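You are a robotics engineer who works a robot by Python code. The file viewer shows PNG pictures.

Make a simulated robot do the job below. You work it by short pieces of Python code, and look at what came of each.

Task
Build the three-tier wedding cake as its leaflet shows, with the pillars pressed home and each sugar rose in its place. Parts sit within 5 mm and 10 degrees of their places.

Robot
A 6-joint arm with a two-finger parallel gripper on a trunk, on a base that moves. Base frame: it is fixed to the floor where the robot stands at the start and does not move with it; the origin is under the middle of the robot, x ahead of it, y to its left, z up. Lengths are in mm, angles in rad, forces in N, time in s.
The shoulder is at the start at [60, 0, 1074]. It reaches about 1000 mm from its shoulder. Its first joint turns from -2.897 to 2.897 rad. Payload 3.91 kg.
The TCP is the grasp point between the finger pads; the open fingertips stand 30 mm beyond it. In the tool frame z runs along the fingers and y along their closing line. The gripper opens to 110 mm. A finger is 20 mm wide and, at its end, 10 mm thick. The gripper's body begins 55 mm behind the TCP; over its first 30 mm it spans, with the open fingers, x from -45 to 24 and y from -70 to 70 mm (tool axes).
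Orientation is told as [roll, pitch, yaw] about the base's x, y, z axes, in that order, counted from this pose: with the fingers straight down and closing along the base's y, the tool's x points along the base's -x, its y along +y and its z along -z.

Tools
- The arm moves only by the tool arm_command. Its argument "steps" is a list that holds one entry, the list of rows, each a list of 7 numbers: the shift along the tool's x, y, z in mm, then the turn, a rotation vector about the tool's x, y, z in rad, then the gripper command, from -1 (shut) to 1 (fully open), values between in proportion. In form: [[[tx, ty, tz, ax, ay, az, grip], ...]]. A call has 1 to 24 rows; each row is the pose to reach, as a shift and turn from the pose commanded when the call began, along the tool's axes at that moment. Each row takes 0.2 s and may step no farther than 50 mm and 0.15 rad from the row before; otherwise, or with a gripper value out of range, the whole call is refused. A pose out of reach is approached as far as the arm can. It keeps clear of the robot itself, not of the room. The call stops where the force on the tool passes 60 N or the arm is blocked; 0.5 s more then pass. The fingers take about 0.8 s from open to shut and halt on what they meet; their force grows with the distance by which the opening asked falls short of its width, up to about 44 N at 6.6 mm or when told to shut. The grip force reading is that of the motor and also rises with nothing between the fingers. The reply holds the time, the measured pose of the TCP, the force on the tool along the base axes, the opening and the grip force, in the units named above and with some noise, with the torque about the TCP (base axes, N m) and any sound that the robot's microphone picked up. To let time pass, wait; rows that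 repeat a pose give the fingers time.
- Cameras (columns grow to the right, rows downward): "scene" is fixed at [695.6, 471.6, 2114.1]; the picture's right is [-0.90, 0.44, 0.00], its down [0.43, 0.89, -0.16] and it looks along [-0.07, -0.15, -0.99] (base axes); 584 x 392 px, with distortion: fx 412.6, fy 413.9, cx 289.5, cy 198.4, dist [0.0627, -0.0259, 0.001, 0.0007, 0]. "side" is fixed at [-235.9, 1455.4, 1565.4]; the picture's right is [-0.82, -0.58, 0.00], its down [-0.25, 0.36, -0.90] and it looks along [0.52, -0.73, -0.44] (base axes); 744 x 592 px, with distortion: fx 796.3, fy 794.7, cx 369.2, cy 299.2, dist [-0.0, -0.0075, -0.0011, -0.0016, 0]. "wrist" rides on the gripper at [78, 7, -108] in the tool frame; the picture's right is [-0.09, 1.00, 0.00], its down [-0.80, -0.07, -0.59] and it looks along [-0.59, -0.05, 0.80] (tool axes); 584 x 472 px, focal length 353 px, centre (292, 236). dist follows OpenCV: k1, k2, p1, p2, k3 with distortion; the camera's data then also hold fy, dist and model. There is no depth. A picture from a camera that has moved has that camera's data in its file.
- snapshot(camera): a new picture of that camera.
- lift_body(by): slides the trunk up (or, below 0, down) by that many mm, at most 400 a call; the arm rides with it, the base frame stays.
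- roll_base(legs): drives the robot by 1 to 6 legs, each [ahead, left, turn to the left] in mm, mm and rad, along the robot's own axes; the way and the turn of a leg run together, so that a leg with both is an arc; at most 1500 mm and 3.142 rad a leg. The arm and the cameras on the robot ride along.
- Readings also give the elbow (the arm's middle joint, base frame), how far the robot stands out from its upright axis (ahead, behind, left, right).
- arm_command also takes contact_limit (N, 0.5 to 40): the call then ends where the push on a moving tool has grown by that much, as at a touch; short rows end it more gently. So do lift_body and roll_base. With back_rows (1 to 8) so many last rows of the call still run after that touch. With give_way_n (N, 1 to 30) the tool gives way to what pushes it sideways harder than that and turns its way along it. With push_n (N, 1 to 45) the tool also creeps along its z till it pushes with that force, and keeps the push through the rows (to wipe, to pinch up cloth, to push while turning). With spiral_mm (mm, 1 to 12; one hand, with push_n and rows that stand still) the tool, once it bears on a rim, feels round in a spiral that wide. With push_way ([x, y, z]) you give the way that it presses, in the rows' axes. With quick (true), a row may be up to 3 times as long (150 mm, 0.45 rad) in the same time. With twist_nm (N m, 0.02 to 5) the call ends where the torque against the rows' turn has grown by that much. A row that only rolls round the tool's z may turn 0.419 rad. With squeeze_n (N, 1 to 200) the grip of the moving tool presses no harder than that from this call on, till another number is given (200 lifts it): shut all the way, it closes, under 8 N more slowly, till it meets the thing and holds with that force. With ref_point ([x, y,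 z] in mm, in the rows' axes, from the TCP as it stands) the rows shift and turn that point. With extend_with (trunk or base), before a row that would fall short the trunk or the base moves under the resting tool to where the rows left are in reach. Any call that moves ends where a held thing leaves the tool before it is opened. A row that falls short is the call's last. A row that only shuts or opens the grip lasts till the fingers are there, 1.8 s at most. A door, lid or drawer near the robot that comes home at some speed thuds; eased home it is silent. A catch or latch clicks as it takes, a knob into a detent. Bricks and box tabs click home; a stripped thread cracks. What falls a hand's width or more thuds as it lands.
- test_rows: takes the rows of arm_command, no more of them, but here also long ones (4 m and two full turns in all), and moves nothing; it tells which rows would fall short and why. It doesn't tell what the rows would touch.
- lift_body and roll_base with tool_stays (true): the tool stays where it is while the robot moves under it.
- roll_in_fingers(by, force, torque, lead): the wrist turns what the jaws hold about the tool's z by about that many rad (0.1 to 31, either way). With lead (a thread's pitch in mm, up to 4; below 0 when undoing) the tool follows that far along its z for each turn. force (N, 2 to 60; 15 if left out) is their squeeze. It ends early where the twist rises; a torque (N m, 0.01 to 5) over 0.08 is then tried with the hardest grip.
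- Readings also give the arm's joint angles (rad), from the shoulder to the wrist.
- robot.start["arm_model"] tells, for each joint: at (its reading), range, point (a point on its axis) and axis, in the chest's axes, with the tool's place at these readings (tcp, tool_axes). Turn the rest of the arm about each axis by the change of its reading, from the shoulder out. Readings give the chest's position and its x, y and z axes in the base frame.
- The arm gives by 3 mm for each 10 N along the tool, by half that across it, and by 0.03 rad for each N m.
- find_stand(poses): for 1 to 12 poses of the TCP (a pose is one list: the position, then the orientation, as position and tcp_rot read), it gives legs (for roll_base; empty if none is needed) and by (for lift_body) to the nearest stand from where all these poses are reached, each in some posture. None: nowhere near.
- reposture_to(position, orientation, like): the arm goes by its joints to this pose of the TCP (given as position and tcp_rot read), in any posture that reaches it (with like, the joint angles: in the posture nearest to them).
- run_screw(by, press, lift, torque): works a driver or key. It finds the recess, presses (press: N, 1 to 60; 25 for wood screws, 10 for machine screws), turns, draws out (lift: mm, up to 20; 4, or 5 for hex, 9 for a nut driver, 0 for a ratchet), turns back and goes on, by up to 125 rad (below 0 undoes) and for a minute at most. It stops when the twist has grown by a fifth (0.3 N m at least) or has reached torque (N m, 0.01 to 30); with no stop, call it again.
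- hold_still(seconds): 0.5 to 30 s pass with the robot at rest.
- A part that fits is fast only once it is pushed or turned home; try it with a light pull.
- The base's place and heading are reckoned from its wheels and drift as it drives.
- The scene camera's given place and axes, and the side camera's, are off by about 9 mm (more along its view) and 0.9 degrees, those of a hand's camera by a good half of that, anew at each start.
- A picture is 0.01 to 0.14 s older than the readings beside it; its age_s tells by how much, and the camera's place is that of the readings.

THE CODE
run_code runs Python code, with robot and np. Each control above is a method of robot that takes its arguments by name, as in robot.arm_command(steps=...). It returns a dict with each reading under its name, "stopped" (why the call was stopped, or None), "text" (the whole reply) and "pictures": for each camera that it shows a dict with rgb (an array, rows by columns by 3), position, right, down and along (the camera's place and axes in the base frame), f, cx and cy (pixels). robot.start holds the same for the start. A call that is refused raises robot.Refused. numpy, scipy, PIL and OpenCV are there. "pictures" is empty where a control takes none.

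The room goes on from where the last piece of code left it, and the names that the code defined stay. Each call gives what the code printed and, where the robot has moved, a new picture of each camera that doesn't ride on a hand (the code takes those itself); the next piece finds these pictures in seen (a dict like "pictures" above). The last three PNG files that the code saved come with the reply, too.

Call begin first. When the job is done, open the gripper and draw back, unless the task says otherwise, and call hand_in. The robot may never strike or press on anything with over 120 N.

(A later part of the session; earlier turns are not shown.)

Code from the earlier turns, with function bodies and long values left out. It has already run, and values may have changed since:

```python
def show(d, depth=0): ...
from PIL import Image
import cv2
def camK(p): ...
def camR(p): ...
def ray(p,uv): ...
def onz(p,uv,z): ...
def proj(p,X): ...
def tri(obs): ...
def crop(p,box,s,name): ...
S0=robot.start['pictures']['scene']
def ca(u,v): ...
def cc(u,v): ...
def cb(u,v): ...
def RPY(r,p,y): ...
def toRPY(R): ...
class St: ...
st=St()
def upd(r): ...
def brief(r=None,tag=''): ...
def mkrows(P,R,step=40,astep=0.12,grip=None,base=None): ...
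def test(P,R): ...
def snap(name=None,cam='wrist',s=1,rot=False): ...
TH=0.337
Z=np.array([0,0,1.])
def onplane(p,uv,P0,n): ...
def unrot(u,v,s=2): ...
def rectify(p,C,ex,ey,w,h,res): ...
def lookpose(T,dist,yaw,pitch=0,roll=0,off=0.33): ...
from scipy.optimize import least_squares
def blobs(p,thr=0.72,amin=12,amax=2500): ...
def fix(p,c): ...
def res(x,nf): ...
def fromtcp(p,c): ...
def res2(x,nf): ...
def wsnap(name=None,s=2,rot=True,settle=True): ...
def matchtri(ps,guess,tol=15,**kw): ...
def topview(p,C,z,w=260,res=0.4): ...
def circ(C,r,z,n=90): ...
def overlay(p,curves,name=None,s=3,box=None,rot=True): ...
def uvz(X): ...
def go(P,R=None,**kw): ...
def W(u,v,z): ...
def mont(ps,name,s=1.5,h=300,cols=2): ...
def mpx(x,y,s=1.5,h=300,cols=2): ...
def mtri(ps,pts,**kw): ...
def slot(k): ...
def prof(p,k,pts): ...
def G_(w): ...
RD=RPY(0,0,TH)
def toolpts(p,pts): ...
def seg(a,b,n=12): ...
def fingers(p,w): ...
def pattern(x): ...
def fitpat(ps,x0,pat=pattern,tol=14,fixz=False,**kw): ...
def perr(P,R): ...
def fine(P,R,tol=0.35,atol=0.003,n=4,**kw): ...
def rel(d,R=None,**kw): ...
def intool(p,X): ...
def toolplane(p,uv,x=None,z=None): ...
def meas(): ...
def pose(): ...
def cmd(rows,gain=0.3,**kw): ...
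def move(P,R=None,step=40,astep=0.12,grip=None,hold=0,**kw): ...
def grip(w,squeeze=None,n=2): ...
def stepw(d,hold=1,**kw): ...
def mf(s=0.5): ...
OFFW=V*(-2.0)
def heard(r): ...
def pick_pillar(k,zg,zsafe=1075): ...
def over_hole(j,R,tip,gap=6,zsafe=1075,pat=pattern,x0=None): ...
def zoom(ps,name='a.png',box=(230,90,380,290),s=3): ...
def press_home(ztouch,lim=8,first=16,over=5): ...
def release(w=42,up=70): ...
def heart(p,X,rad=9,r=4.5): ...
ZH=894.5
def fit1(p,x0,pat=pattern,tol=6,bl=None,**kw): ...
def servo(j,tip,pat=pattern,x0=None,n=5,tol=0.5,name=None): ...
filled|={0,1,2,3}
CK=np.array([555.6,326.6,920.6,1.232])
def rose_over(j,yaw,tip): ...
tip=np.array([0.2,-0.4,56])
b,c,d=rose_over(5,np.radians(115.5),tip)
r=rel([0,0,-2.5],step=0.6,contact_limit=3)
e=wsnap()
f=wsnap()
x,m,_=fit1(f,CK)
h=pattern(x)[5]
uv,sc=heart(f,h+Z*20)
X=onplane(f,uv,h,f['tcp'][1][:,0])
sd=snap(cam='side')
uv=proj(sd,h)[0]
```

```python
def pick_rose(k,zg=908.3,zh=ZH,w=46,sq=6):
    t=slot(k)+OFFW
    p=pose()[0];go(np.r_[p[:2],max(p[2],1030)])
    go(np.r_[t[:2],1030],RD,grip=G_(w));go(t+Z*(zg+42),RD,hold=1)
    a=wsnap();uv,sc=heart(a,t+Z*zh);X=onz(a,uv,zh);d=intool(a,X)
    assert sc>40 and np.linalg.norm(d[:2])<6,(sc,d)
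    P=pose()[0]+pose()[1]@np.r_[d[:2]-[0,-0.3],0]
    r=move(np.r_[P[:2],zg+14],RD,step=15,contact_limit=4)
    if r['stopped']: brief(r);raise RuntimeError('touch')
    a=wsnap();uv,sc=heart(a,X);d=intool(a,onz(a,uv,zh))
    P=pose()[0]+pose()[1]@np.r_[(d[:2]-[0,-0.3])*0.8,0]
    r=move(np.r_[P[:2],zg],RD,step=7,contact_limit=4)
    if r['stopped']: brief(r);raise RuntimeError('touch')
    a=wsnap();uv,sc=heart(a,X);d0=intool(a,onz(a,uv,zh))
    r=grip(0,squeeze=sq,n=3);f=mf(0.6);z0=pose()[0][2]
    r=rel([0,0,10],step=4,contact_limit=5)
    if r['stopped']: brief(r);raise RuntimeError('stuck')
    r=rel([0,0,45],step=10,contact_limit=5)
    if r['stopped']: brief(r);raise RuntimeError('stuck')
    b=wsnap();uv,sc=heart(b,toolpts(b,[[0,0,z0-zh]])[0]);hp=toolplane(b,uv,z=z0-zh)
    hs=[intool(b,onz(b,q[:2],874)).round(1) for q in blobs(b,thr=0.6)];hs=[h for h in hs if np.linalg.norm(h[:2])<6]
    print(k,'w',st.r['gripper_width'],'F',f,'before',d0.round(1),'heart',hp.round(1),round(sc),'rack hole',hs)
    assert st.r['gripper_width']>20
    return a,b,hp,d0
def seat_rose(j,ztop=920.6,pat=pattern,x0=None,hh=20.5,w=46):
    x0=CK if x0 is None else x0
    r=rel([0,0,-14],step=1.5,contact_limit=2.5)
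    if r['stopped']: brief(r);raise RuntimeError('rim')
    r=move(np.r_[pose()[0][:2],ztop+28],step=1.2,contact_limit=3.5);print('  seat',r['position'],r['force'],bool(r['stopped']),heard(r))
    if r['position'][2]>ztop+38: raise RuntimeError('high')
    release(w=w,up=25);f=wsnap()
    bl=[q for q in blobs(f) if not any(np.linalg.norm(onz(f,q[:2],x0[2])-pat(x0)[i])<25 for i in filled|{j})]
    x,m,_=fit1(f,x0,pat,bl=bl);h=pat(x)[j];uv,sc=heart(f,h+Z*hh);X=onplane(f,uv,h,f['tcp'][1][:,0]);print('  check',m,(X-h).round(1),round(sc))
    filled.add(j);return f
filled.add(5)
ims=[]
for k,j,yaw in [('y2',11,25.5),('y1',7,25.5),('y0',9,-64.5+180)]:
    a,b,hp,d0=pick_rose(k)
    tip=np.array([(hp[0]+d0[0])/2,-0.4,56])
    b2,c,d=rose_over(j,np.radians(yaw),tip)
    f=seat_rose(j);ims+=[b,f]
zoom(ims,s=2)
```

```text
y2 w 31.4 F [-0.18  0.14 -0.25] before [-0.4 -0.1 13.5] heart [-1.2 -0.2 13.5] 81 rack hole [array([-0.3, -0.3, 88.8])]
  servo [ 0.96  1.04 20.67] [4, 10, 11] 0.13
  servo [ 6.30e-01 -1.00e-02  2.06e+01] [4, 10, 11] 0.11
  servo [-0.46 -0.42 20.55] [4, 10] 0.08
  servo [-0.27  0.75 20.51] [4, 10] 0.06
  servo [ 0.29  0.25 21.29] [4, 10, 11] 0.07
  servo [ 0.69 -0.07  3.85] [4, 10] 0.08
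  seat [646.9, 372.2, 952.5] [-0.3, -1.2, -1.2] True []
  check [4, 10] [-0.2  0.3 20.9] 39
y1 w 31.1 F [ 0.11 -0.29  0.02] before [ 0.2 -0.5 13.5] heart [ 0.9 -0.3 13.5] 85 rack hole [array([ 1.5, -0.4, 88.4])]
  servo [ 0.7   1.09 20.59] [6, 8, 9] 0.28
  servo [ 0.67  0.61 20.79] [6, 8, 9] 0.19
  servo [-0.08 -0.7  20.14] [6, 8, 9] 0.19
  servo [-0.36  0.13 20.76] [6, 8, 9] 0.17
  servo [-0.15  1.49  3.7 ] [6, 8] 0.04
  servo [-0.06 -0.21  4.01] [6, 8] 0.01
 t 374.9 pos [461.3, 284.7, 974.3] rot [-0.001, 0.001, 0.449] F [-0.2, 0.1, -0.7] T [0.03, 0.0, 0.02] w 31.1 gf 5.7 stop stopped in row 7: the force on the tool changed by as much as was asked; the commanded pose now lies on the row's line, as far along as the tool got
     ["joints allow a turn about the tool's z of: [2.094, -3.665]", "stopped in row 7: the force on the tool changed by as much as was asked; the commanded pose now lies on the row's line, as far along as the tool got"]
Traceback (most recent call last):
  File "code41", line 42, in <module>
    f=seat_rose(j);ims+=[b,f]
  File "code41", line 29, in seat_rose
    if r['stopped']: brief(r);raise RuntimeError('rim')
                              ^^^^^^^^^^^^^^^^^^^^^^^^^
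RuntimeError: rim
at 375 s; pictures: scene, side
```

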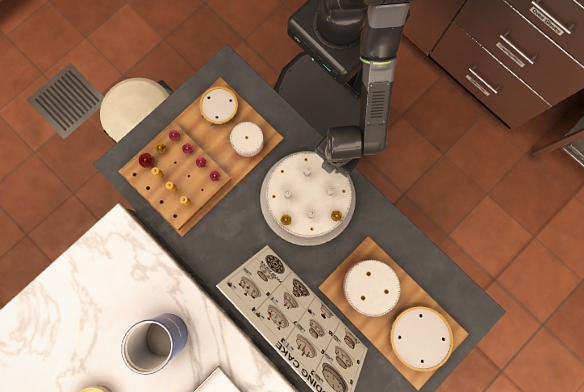

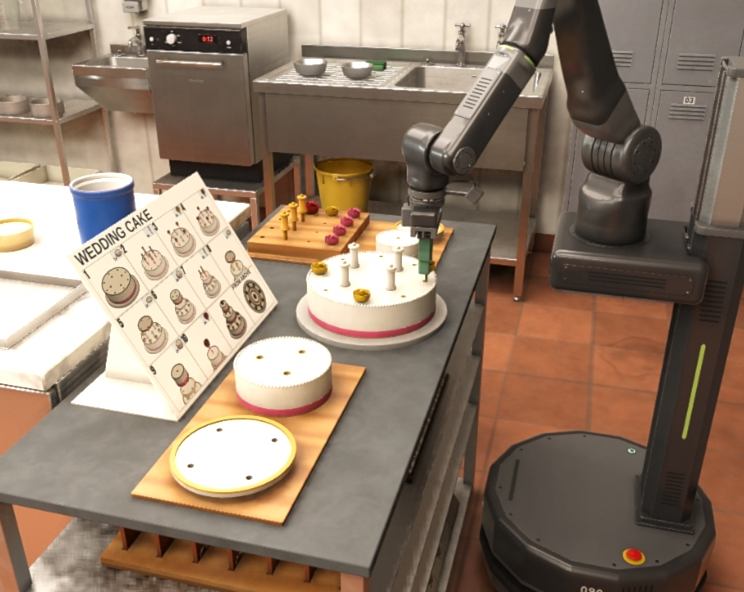

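```python
e=wsnap();uv,sc=heart(e,toolpts(e,[[0,0,13.5]])[0]);print(toolplane(e,uv,z=13.5))
rel([0,0,4],hold=1)
c,d=servo(7,np.array([1.6,-0.4,56]),tol=0.45)
zoom([b,e,c]);mont([b2,c],'b.png')
```

```text
[ 0.63857722 -0.27048073 13.5       ]
  servo [-0.89 -0.92  1.41] [6, 8] 0.07
  servo [-0.3  -0.32  0.58] [6, 8] 0.09
at 378 s; pictures: scene, side, a.png, b.png
```

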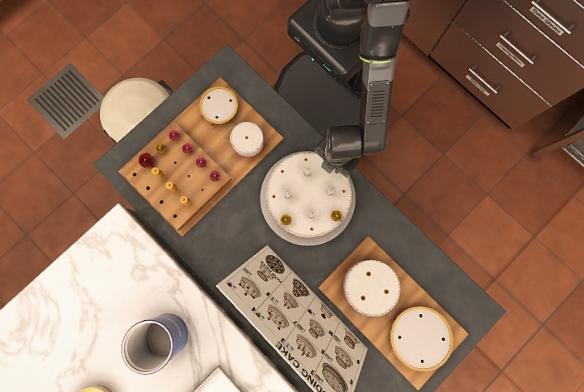

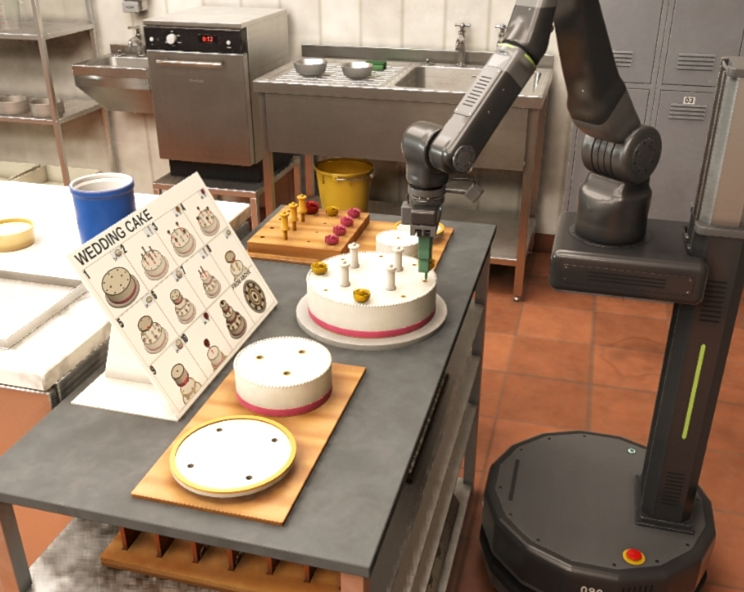

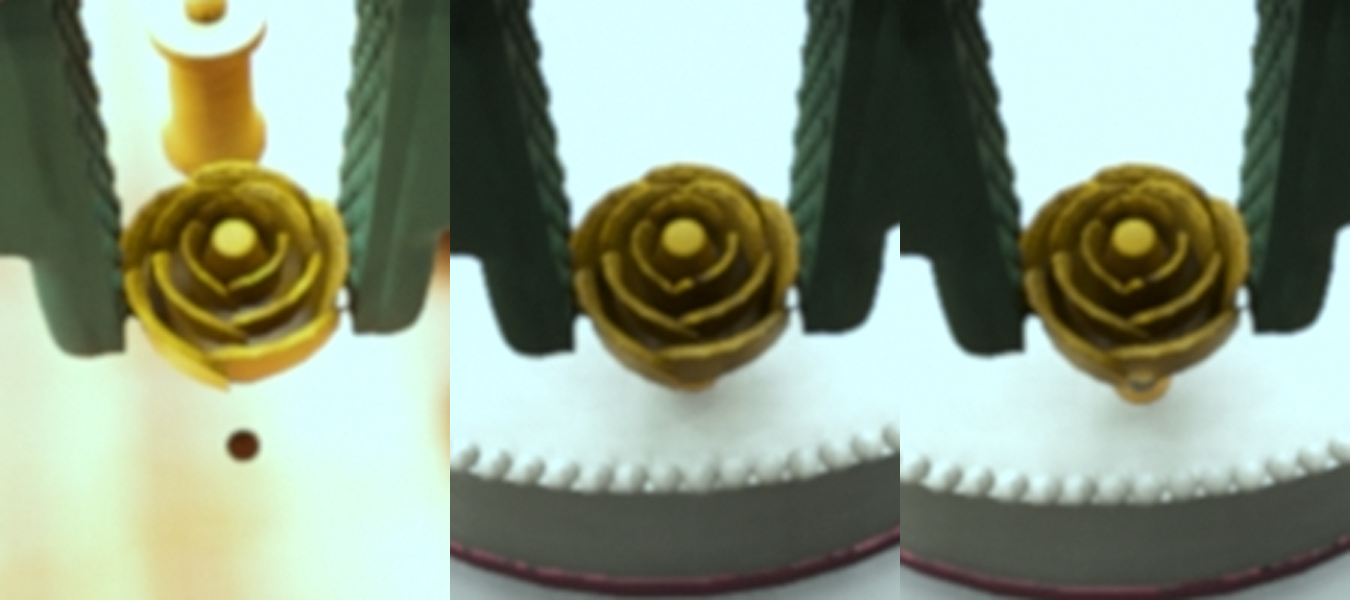

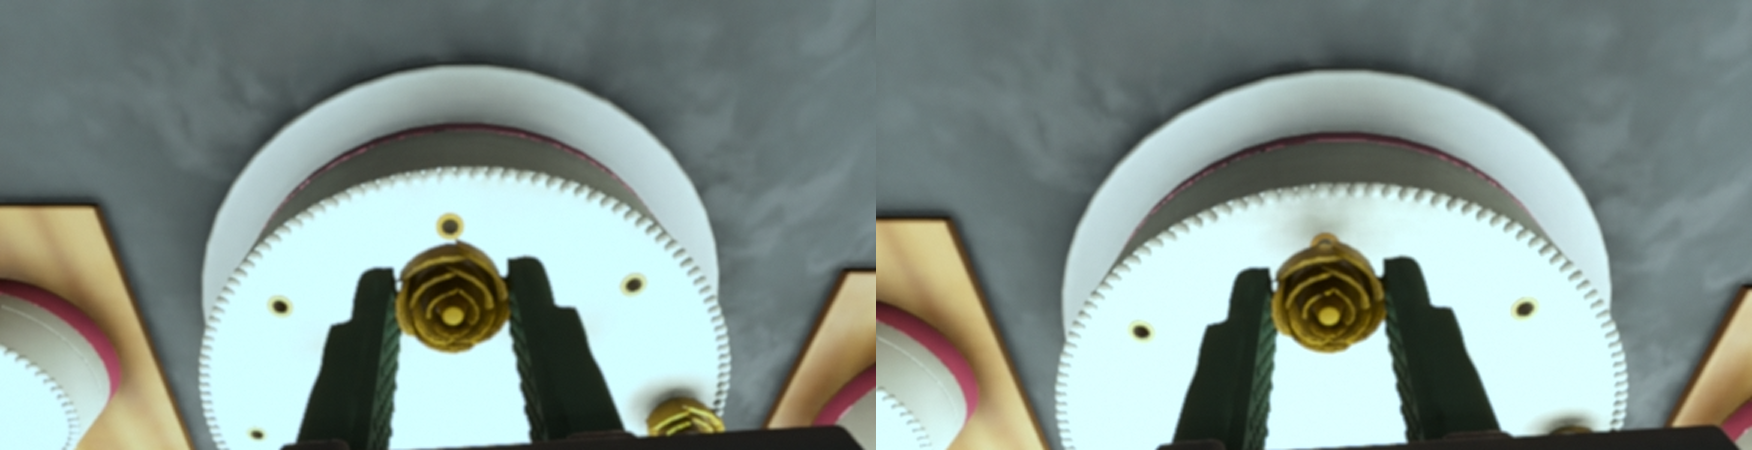

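```python
def seat_rose(j,tip,ztop=920.6,pat=pattern,x0=None,hh=20.5,w=46,tl=54):
    x0=CK if x0 is None else x0
    for off in [(0,0),(0,0),(1,0),(-1,0),(0,1),(0,-1),None]:
        if off is None: raise RuntimeError('rim')
        if off!=(0,0) or 'again' in dir():
            servo(j,tip+np.r_[off,0],pat=pat,x0=x0,tol=0.45,n=4)
        r=move(np.r_[pose()[0][:2],ztop+tl-9],step=1.5,contact_limit=2.5)
        if not r['stopped']: break
        print('  rim at',r['position']);rel([0,0,4],hold=1);again=1
    r=move(np.r_[pose()[0][:2],ztop+28],step=1.2,contact_limit=3.5);print('  seat',r['position'],r['force'],bool(r['stopped']),heard(r))
    if r['position'][2]>ztop+38: raise RuntimeError('high')
    release(w=w,up=25);f=wsnap()
    bl=[q for q in blobs(f) if not any(np.linalg.norm(onz(f,q[:2],x0[2])-pat(x0)[i])<25 for i in filled|{j})] if pat is pattern else []
    x,m,_=fit1(f,x0,pat,bl=bl);h=pat(x)[j];uv,sc=heart(f,h+Z*hh);X=onplane(f,uv,h,f['tcp'][1][:,0]);print('  check',m,(X-h).round(1),round(sc))
    if pat is pattern: filled.add(j)
    return f
f=seat_rose(7,np.array([1.6,-0.4,56]));ims+=[b,f]
for k,j,yaw in [('y0',9,-64.5+180)]:
    a,b,hp,d0=pick_rose(k)
    tip=np.array([hp[0]+0.7,-0.4,55])
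    b2,c,d=rose_over(j,np.radians(yaw),tip)
    f=seat_rose(j,tip);ims+=[b,f]
zoom(ims,s=2)
```

```text
seat [461.9, 284.0, 953.1] [1.4, 0.0, 0.7] True []
  check [6, 8] [-0.1  0.3 20.2] 46
y0 w 31.3 F [1.56 0.09 2.31] before [-0.2 -0.4 13.8] heart [ 0.1 -0.2 13.8] 66 rack hole []
  servo [ 0.19  1.22 21.23] [8, 10] 0.1
  servo [-0.39  0.8  21.4 ] [8, 10] 0.06
  servo [-0.03 -0.26 21.43] [9, 8, 10] 0.07
  servo [-0.89 -0.7   4.35] [8, 10] 0.08
  servo [-0.74 -0.39  4.45] [8, 10] 0.06
  servo [-0.17 -0.18  4.61] [8, 10] 0.06
  seat [597.5, 234.0, 952.6] [-0.1, 0.7, -0.1] True []
  check [8, 10] [-0.   0.  19.6] 77
at 423 s; pictures: scene, side, a.png
```

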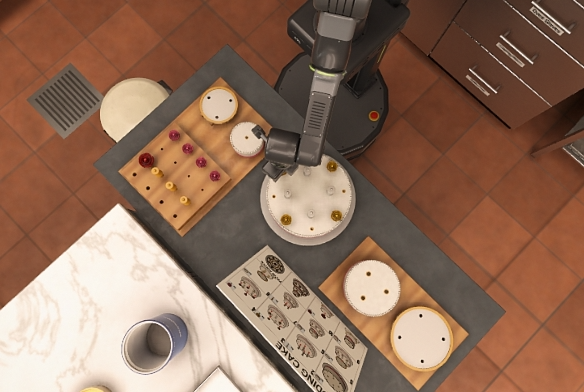

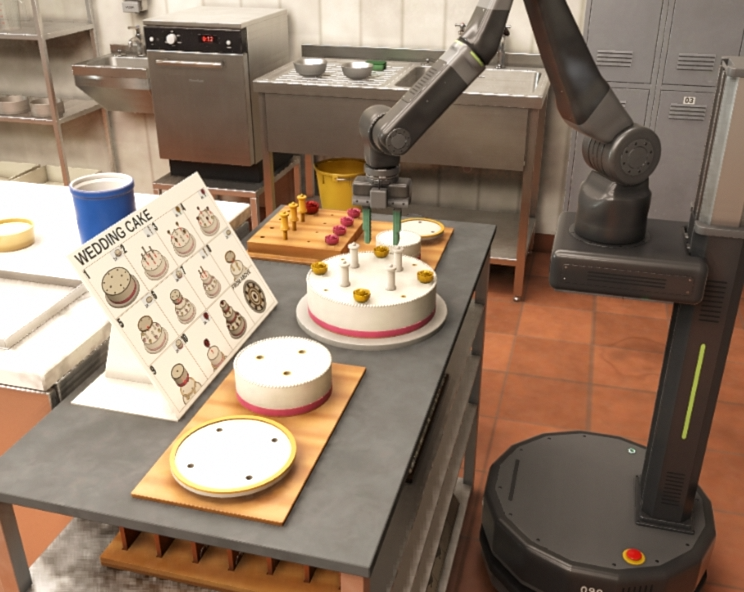

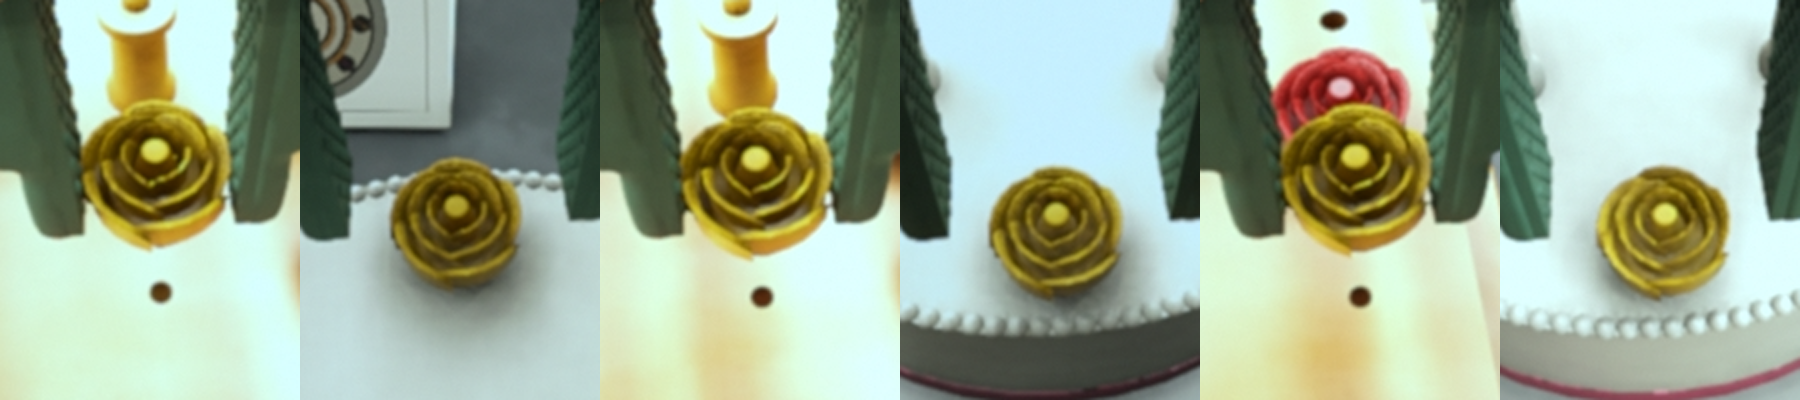

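```python
LM={}
def fit2(b,learn=False):
    X=pattern(CK);ob=[]
    for (u,v,a) in blobs(b):
        d=np.linalg.norm(X-onz(b,(u,v),CK[2]),axis=1);i=int(d.argmin())
        if d[i]<6 and i not in filled: ob.append((i,np.zeros(3),np.array([u,v]),0.2))
    nh=len(ob);hs={}
    for i in filled:
        if i<4: continue
        H=X[i]+Z*20.3;uv=proj(b,H)[0];t=intool(b,H)
        if not(30<uv[0]<554 and 30<uv[1]<262): continue
        if 235<uv[0]<375 and uv[1]>160: continue
        uv,sc=heart(b,H)
        if sc<25: continue
        hs[i]=uv;ob.append((i,Z*20.3+LM.get(i,0),uv,0.3 if i in LM else 1.2))
    if not ob: return CK.copy(),[],0
    def f(y):
        X=pattern(y);return np.r_[np.concatenate([(proj(b,X[i]+o)[0]-uv)/s for i,o,uv,s in ob]),(y[2]-CK[2])/0.7,(y[3]-CK[3])/0.003]
    s=least_squares(f,CK,loss='soft_l1');x=s.x
    if learn and nh:
        for i,uv in hs.items(): LM[i]=onz(b,uv,x[2]+20.3)-pattern(x)[i]-Z*20.3
    return x,[o[0] for o in ob],np.sqrt(np.mean(s.fun**2))
servo_old=servo
def servo(j,tip,pat=pattern,x0=None,n=5,tol=0.5):
    if pat is not pattern: return servo_old(j,tip,pat=pat,x0=x0,n=n,tol=tol)
    for k in range(n):
        b=wsnap();x,m,e=fit2(b)
        if j in m: fit2(b,learn=True)
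        d=intool(b,pattern(x)[j])-tip
        print('  servo',d.round(2),m,round(e,2))
        if np.linalg.norm(d[:2])<tol or k==n-1 or not m: break
        rel(pose()[1]@np.r_[d[:2]*0.8,0],hold=1)
    return b,d
def rose_over(j,yaw,tip):
    R=RPY(0,0,yaw);t=pattern(CK)[j]-R@tip;LM.clear()
    p=pose()[0];go(np.r_[p[:2],max(p[2],1045)]);go(np.r_[t[:2],1045],R);go(t+Z*27,R,step=25,hold=1)
    b,d=servo(j,tip,n=3,tol=0.8);print('  LM',{k:v.round(1) for k,v in LM.items()})
    rel(-Z*(d[2]-3.5),step=6,hold=1)
    c,d=servo(j,tip,tol=0.55,n=5)
    return b,c,d
a,b,hp,d0=pick_rose('p3')
tip=np.array([hp[0]+0.7,-0.4,55])
b2,c,d=rose_over(4,np.radians(70.6),tip)
mont([b2,c],'b.png');zoom([a,b,b2,c])
```

```text
p3 w 31.1 F [-0.07  0.18 -0.08] before [ 0.1 -0.3 13.4] heart [-0.5 -0.2 13.4] 112 rack hole [array([ 0.7, -1.1, 89.2])]
  servo [-0.6  -0.86 26.7 ] [4, 5, 11] 0.29
  servo [1.000e-02 2.300e-01 2.655e+01] [4, 5, 11] 0.21
  LM {5: array([-0.1, -0.2, -0. ]), 11: array([-0. ,  0.3, -0. ])}
  servo [-0.06 -0.58  4.31] [5, 11] 0.39
  servo [-0.11 -0.58  4.29] [5, 11] 0.21
  servo [0.09 0.39 4.28] [5, 11] 0.17
at 448 s; pictures: scene, side, b.png, a.png
```

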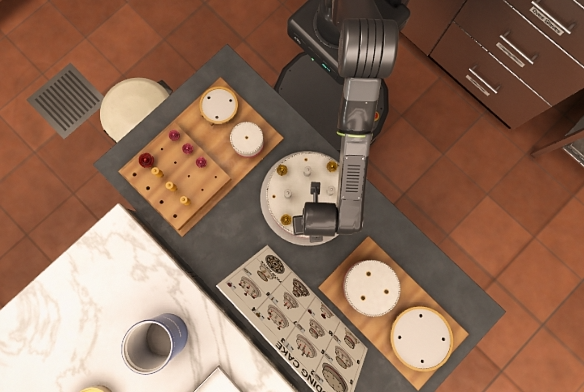

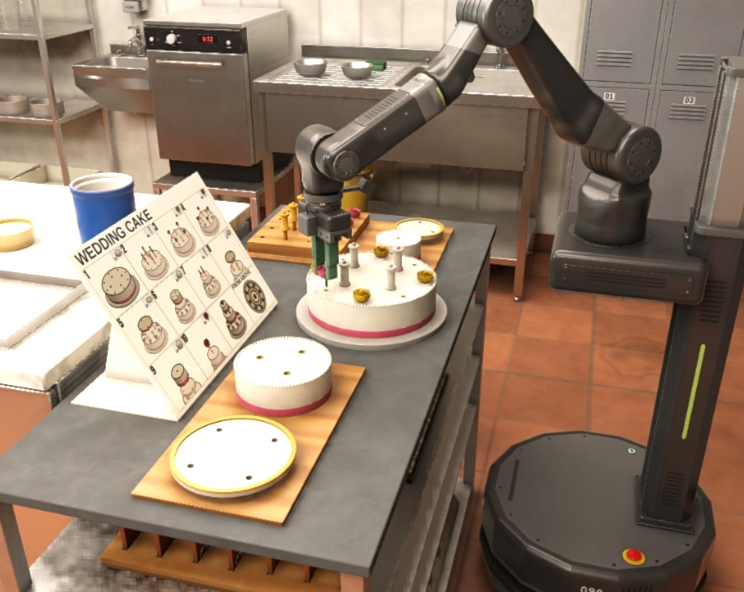

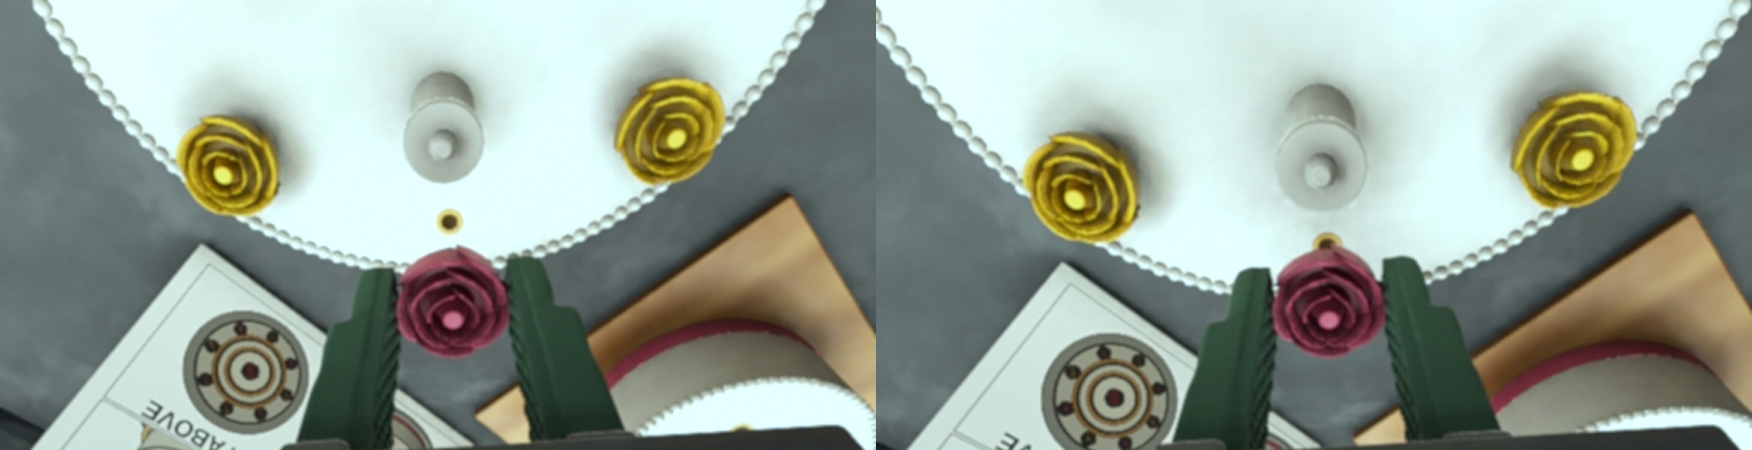

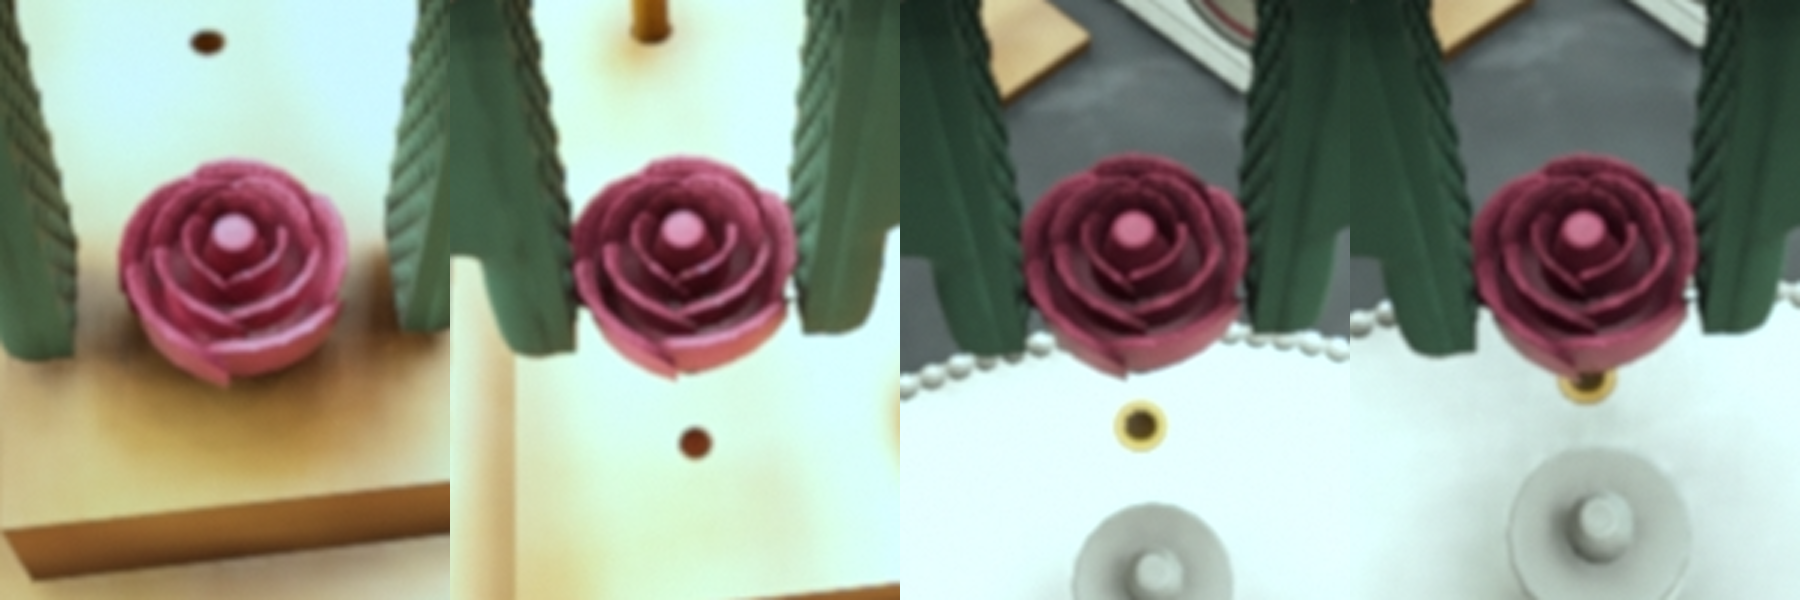

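```python
ims=[seat_rose(4,tip)]
for k,j,yaw in [('p2',10,-19.4),('p1',6,160.6),('p0',8,70.6)]:
    a,b,hp,d0=pick_rose(k)
    tip=np.array([hp[0]+0.8,-0.4,55])
    b2,c,d=rose_over(j,np.radians(yaw),tip)
    ims.append(seat_rose(j,tip))
zoom(ims,s=2)
```

```text
seat [589.4, 424.1, 952.4] [0.2, 0.9, -1.1] True []
  check [] [ 0.5 -0.2 21. ] 79
p2 w 31.7 F [ 1.31 -0.12  2.69] before [-0.3  0.4 14. ] heart [-0.  -0.2 13.9] 105 rack hole [array([-0.4, -1. , 89.4])]
  servo [ 2.560e+00 -2.000e-02  2.653e+01] [10, 9, 11] 0.52
  servo [ 0.63 -0.59 26.61] [10, 9, 11] 0.2
  servo [ 0.55 -0.03 26.77] [10, 9, 11] 0.14
  LM {9: array([ 0.4, -0.6, -0. ]), 11: array([ 0.1,  0.4, -0. ])}
  servo [-0.25  0.15  3.4 ] [9, 11] 0.12
  seat [651.4, 292.6, 951.7] [1.5, -1.2, -0.4] True []
  check [] [-0.1 -0.2 18.1] 64
p1 w 31.1 F [ 0.04 -0.21  0.21] before [-2.1  0.3 13.3] heart [-1.6 -0.3 13.3] 95 rack hole []
  servo [-1.12 -4.99 26.94] [6, 5, 7] 0.49
  servo [-0.4  -0.61 26.94] [6, 5, 7] 0.72
  LM {5: array([ 0.2, -0.1, -0. ]), 7: array([-0.6, -0.5, -0. ])}
  servo [0.84 0.41 2.69] [5] 0.0
  servo [-0.26  0.17  3.4 ] [5, 7] 0.6
  rim at [459.1, 363.1, 968.9]
  servo [ 0.51  0.75 -2.06] [5, 7] 0.48
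  servo [ 0.91  0.08 -2.99] [5] 0.0
  servo [-0.69  0.43 -3.42] [5] 0.0
  servo [-0.42 -0.45 -3.15] [5] 0.0
  seat [460.7, 362.5, 953.9] [0.6, 0.8, -0.4] True []
  check [] [ 1.2  3.8 17.5] 47
p0 w 31.2 F [ 0.2   0.18 -0.36] before [-0.2 -0.1 13.2] heart [-0.5 -0.2 13.2] 95 rack hole []
  servo [ 0.53  2.18 26.98] [8, 7, 9] 0.48
  servo [-0.09 -0.07 26.46] [8, 7, 9] 0.49
  LM {7: array([-0.3,  0.6, -0. ]), 9: array([ 0.4, -0.5, -0. ])}
  servo [-2.49 -0.06  3.36] [7, 9] 0.56
  servo [0.16 1.04 3.15] [7, 9] 0.65
  servo [0.44 0.88 3.35] [7, 9] 0.63
  servo [-0.21 -0.31  3.56] [7, 9] 0.38
  rim at [518.6, 231.6, 974.0]
  servo [ 0.17 -0.21 -0.02] [7, 9] 0.82
  seat [518.7, 231.4, 950.0] [-0.3, -0.3, 0.2] True []
  check [] [-2.7  1.  22.3] 112
at 570 s; pictures: scene, side, a.png
```

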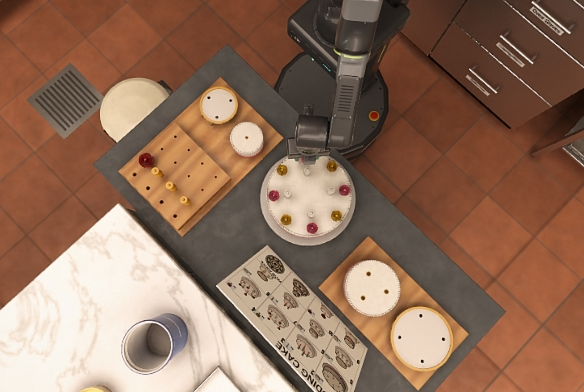

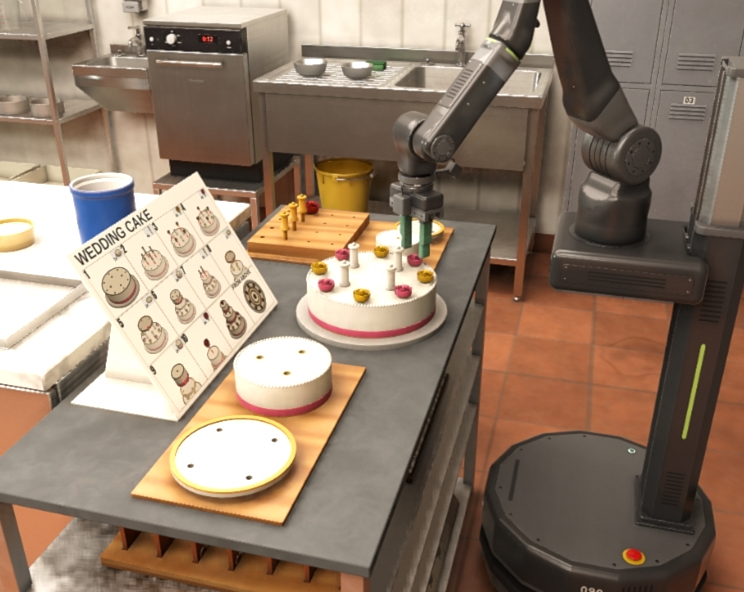

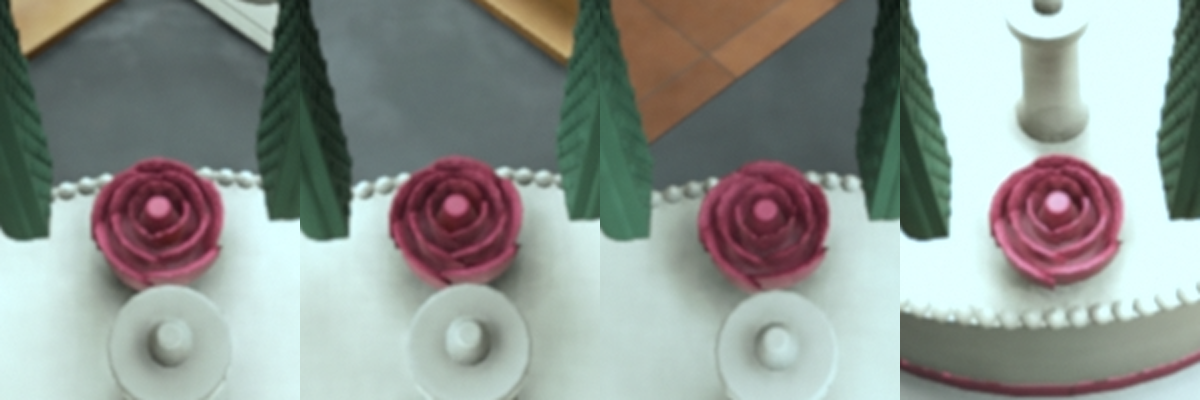

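```python
rel([0,0,70]);cs=[]
for d,y,p in [(360,TH+0.6,0.25),(330,TH-0.6,0.2),(330,TH+2.0,0.2)]:
    P,R=lookpose(np.r_[CK[:2],940],d,y,p,off=0.30);go(P,R,grip=1);cs.append(wsnap())
mont(cs,'a.png')
X=pattern(CK);Hs={}
for i in range(4,12):
    o=[]
    for p in cs:
        uv=proj(p,X[i]+Z*20.3)[0]
        if 30<uv[0]<554 and 27<uv[1]<275:
            q,sc=heart(p,X[i]+Z*20.3)
            if sc>25:o.append((p,q))
    print(i,[(onz(p,q,940.9)-X[i])[:2].round(1) for p,q in o],(tri(o)[0]-X[i]).round(1) if len(o)>1 else None)
go(W(560,-100,1100),RD)
s1=snap(cam='scene')
Image.fromarray(np.hstack([cv2.resize(s['rgb'][135:260,245:370],None,fx=6,fy=6,interpolation=cv2.INTER_CUBIC) for s in (S0,s1)])).save('b.png')
```

```text
4 [array([-0.1,  3.4]), array([-0.2, -0.5]), array([-0.8,  0.7])] [-1.2 -0.7 26.4]
5 [array([-0.8,  3.3]), array([-0.3,  0.3])] [-2.3  6.2  7.2]
6 [array([-1. ,  3.3]), array([0.3, 1. ])] [-4.6  4.7  5.2]
7 [array([-0.2,  1.3])] None
8 [array([0.3, 0.2]), array([-0. ,  1.6])] [ 0.5  2.3 25.6]
9 [array([0.4, 1.8]), array([ 0.6, -0.2])] [-2.6  5.  35.6]
10 [array([0.2, 3.2]), array([0. , 0.6])] [-6.   3.7 37.6]
11 [array([0.3, 3.5]), array([-0.3,  0.4]), array([-0.8,  1.8])] [-2.4  0.8 27.3]
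at 586 s; pictures: scene, side, a.png, b.png
```

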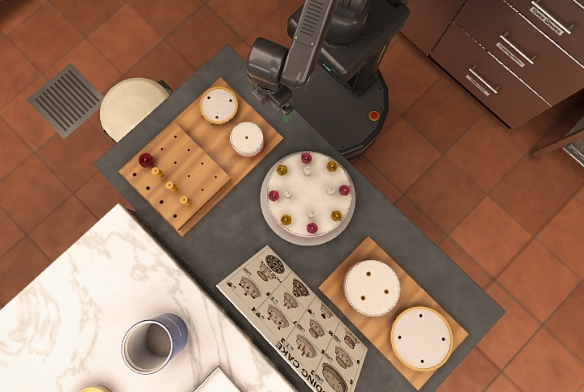

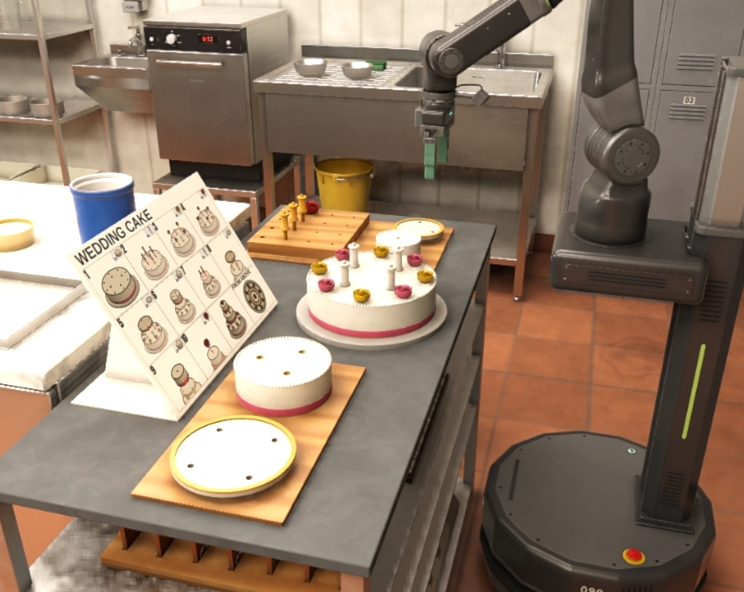

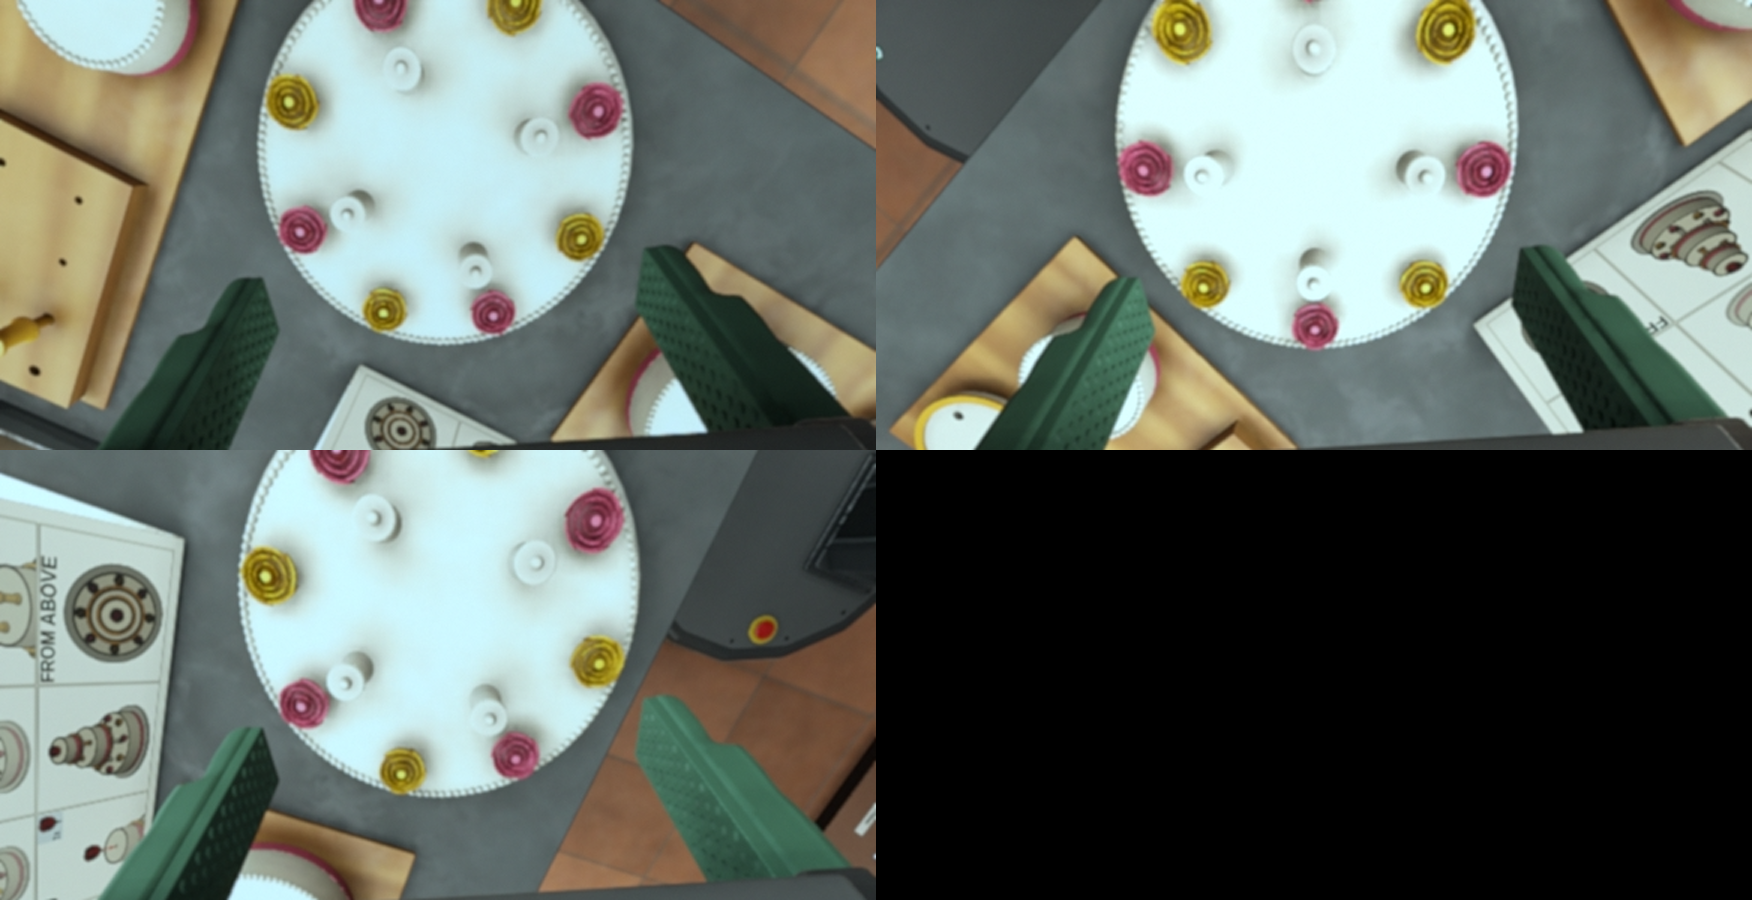

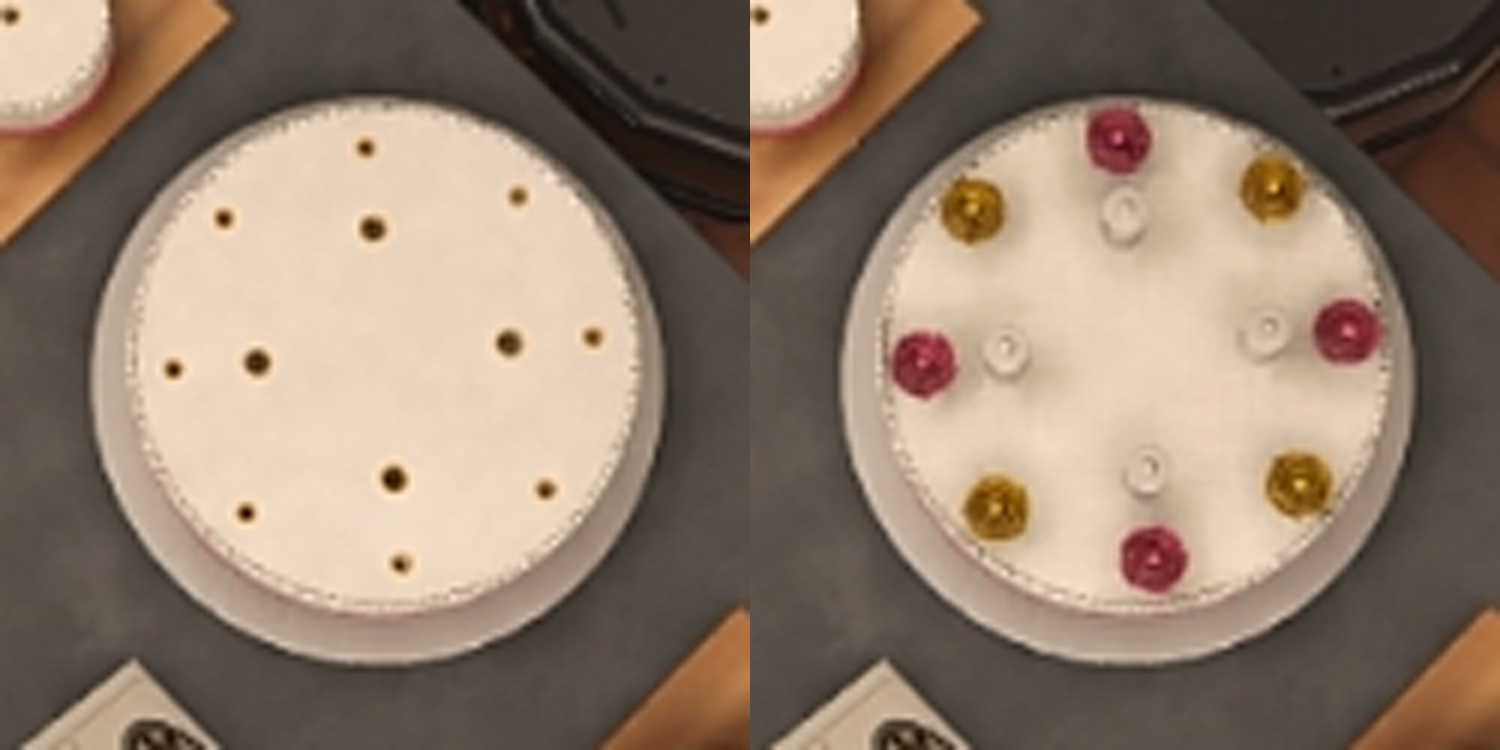

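```python
SP=W(630,-275,870);TT=W(640,-140,900)
sp=[]
for T_,d,y,p in [(SP,230,TH,0),(SP,230,TH-1.3,0),(SP,230,TH+1.3,0),(TT,230,TH,0),(W(630,-220,870),270,TH-0.2,-0.55),(W(630,-270,870),240,TH-1.4,-0.35)]:
    P,R=lookpose(T_,d,y,p);t=test(P,R)
    if 'every' not in t: print(t);continue
    print(uvz(P));go(P,R);sp.append(wsnap())
mont(sp,'a.png')
```

```text
[ 633.5 -272.8  979.6]
[ 633.  -277.8  979.6]
[ 628.8 -271.1  979.6]
[ 643.5 -137.8 1009.6]
would fall short: row 2 (row 2: the arm can't take that pose from this posture; short by 43.0 mm and 0.209 rad; another posture of the arm reaches the last pose; with extend_with the robot looks for a place from which the rows are in reach)
[ 625.7 -229.5  981.9]
at 605 s; pictures: scene, side, a.png
```

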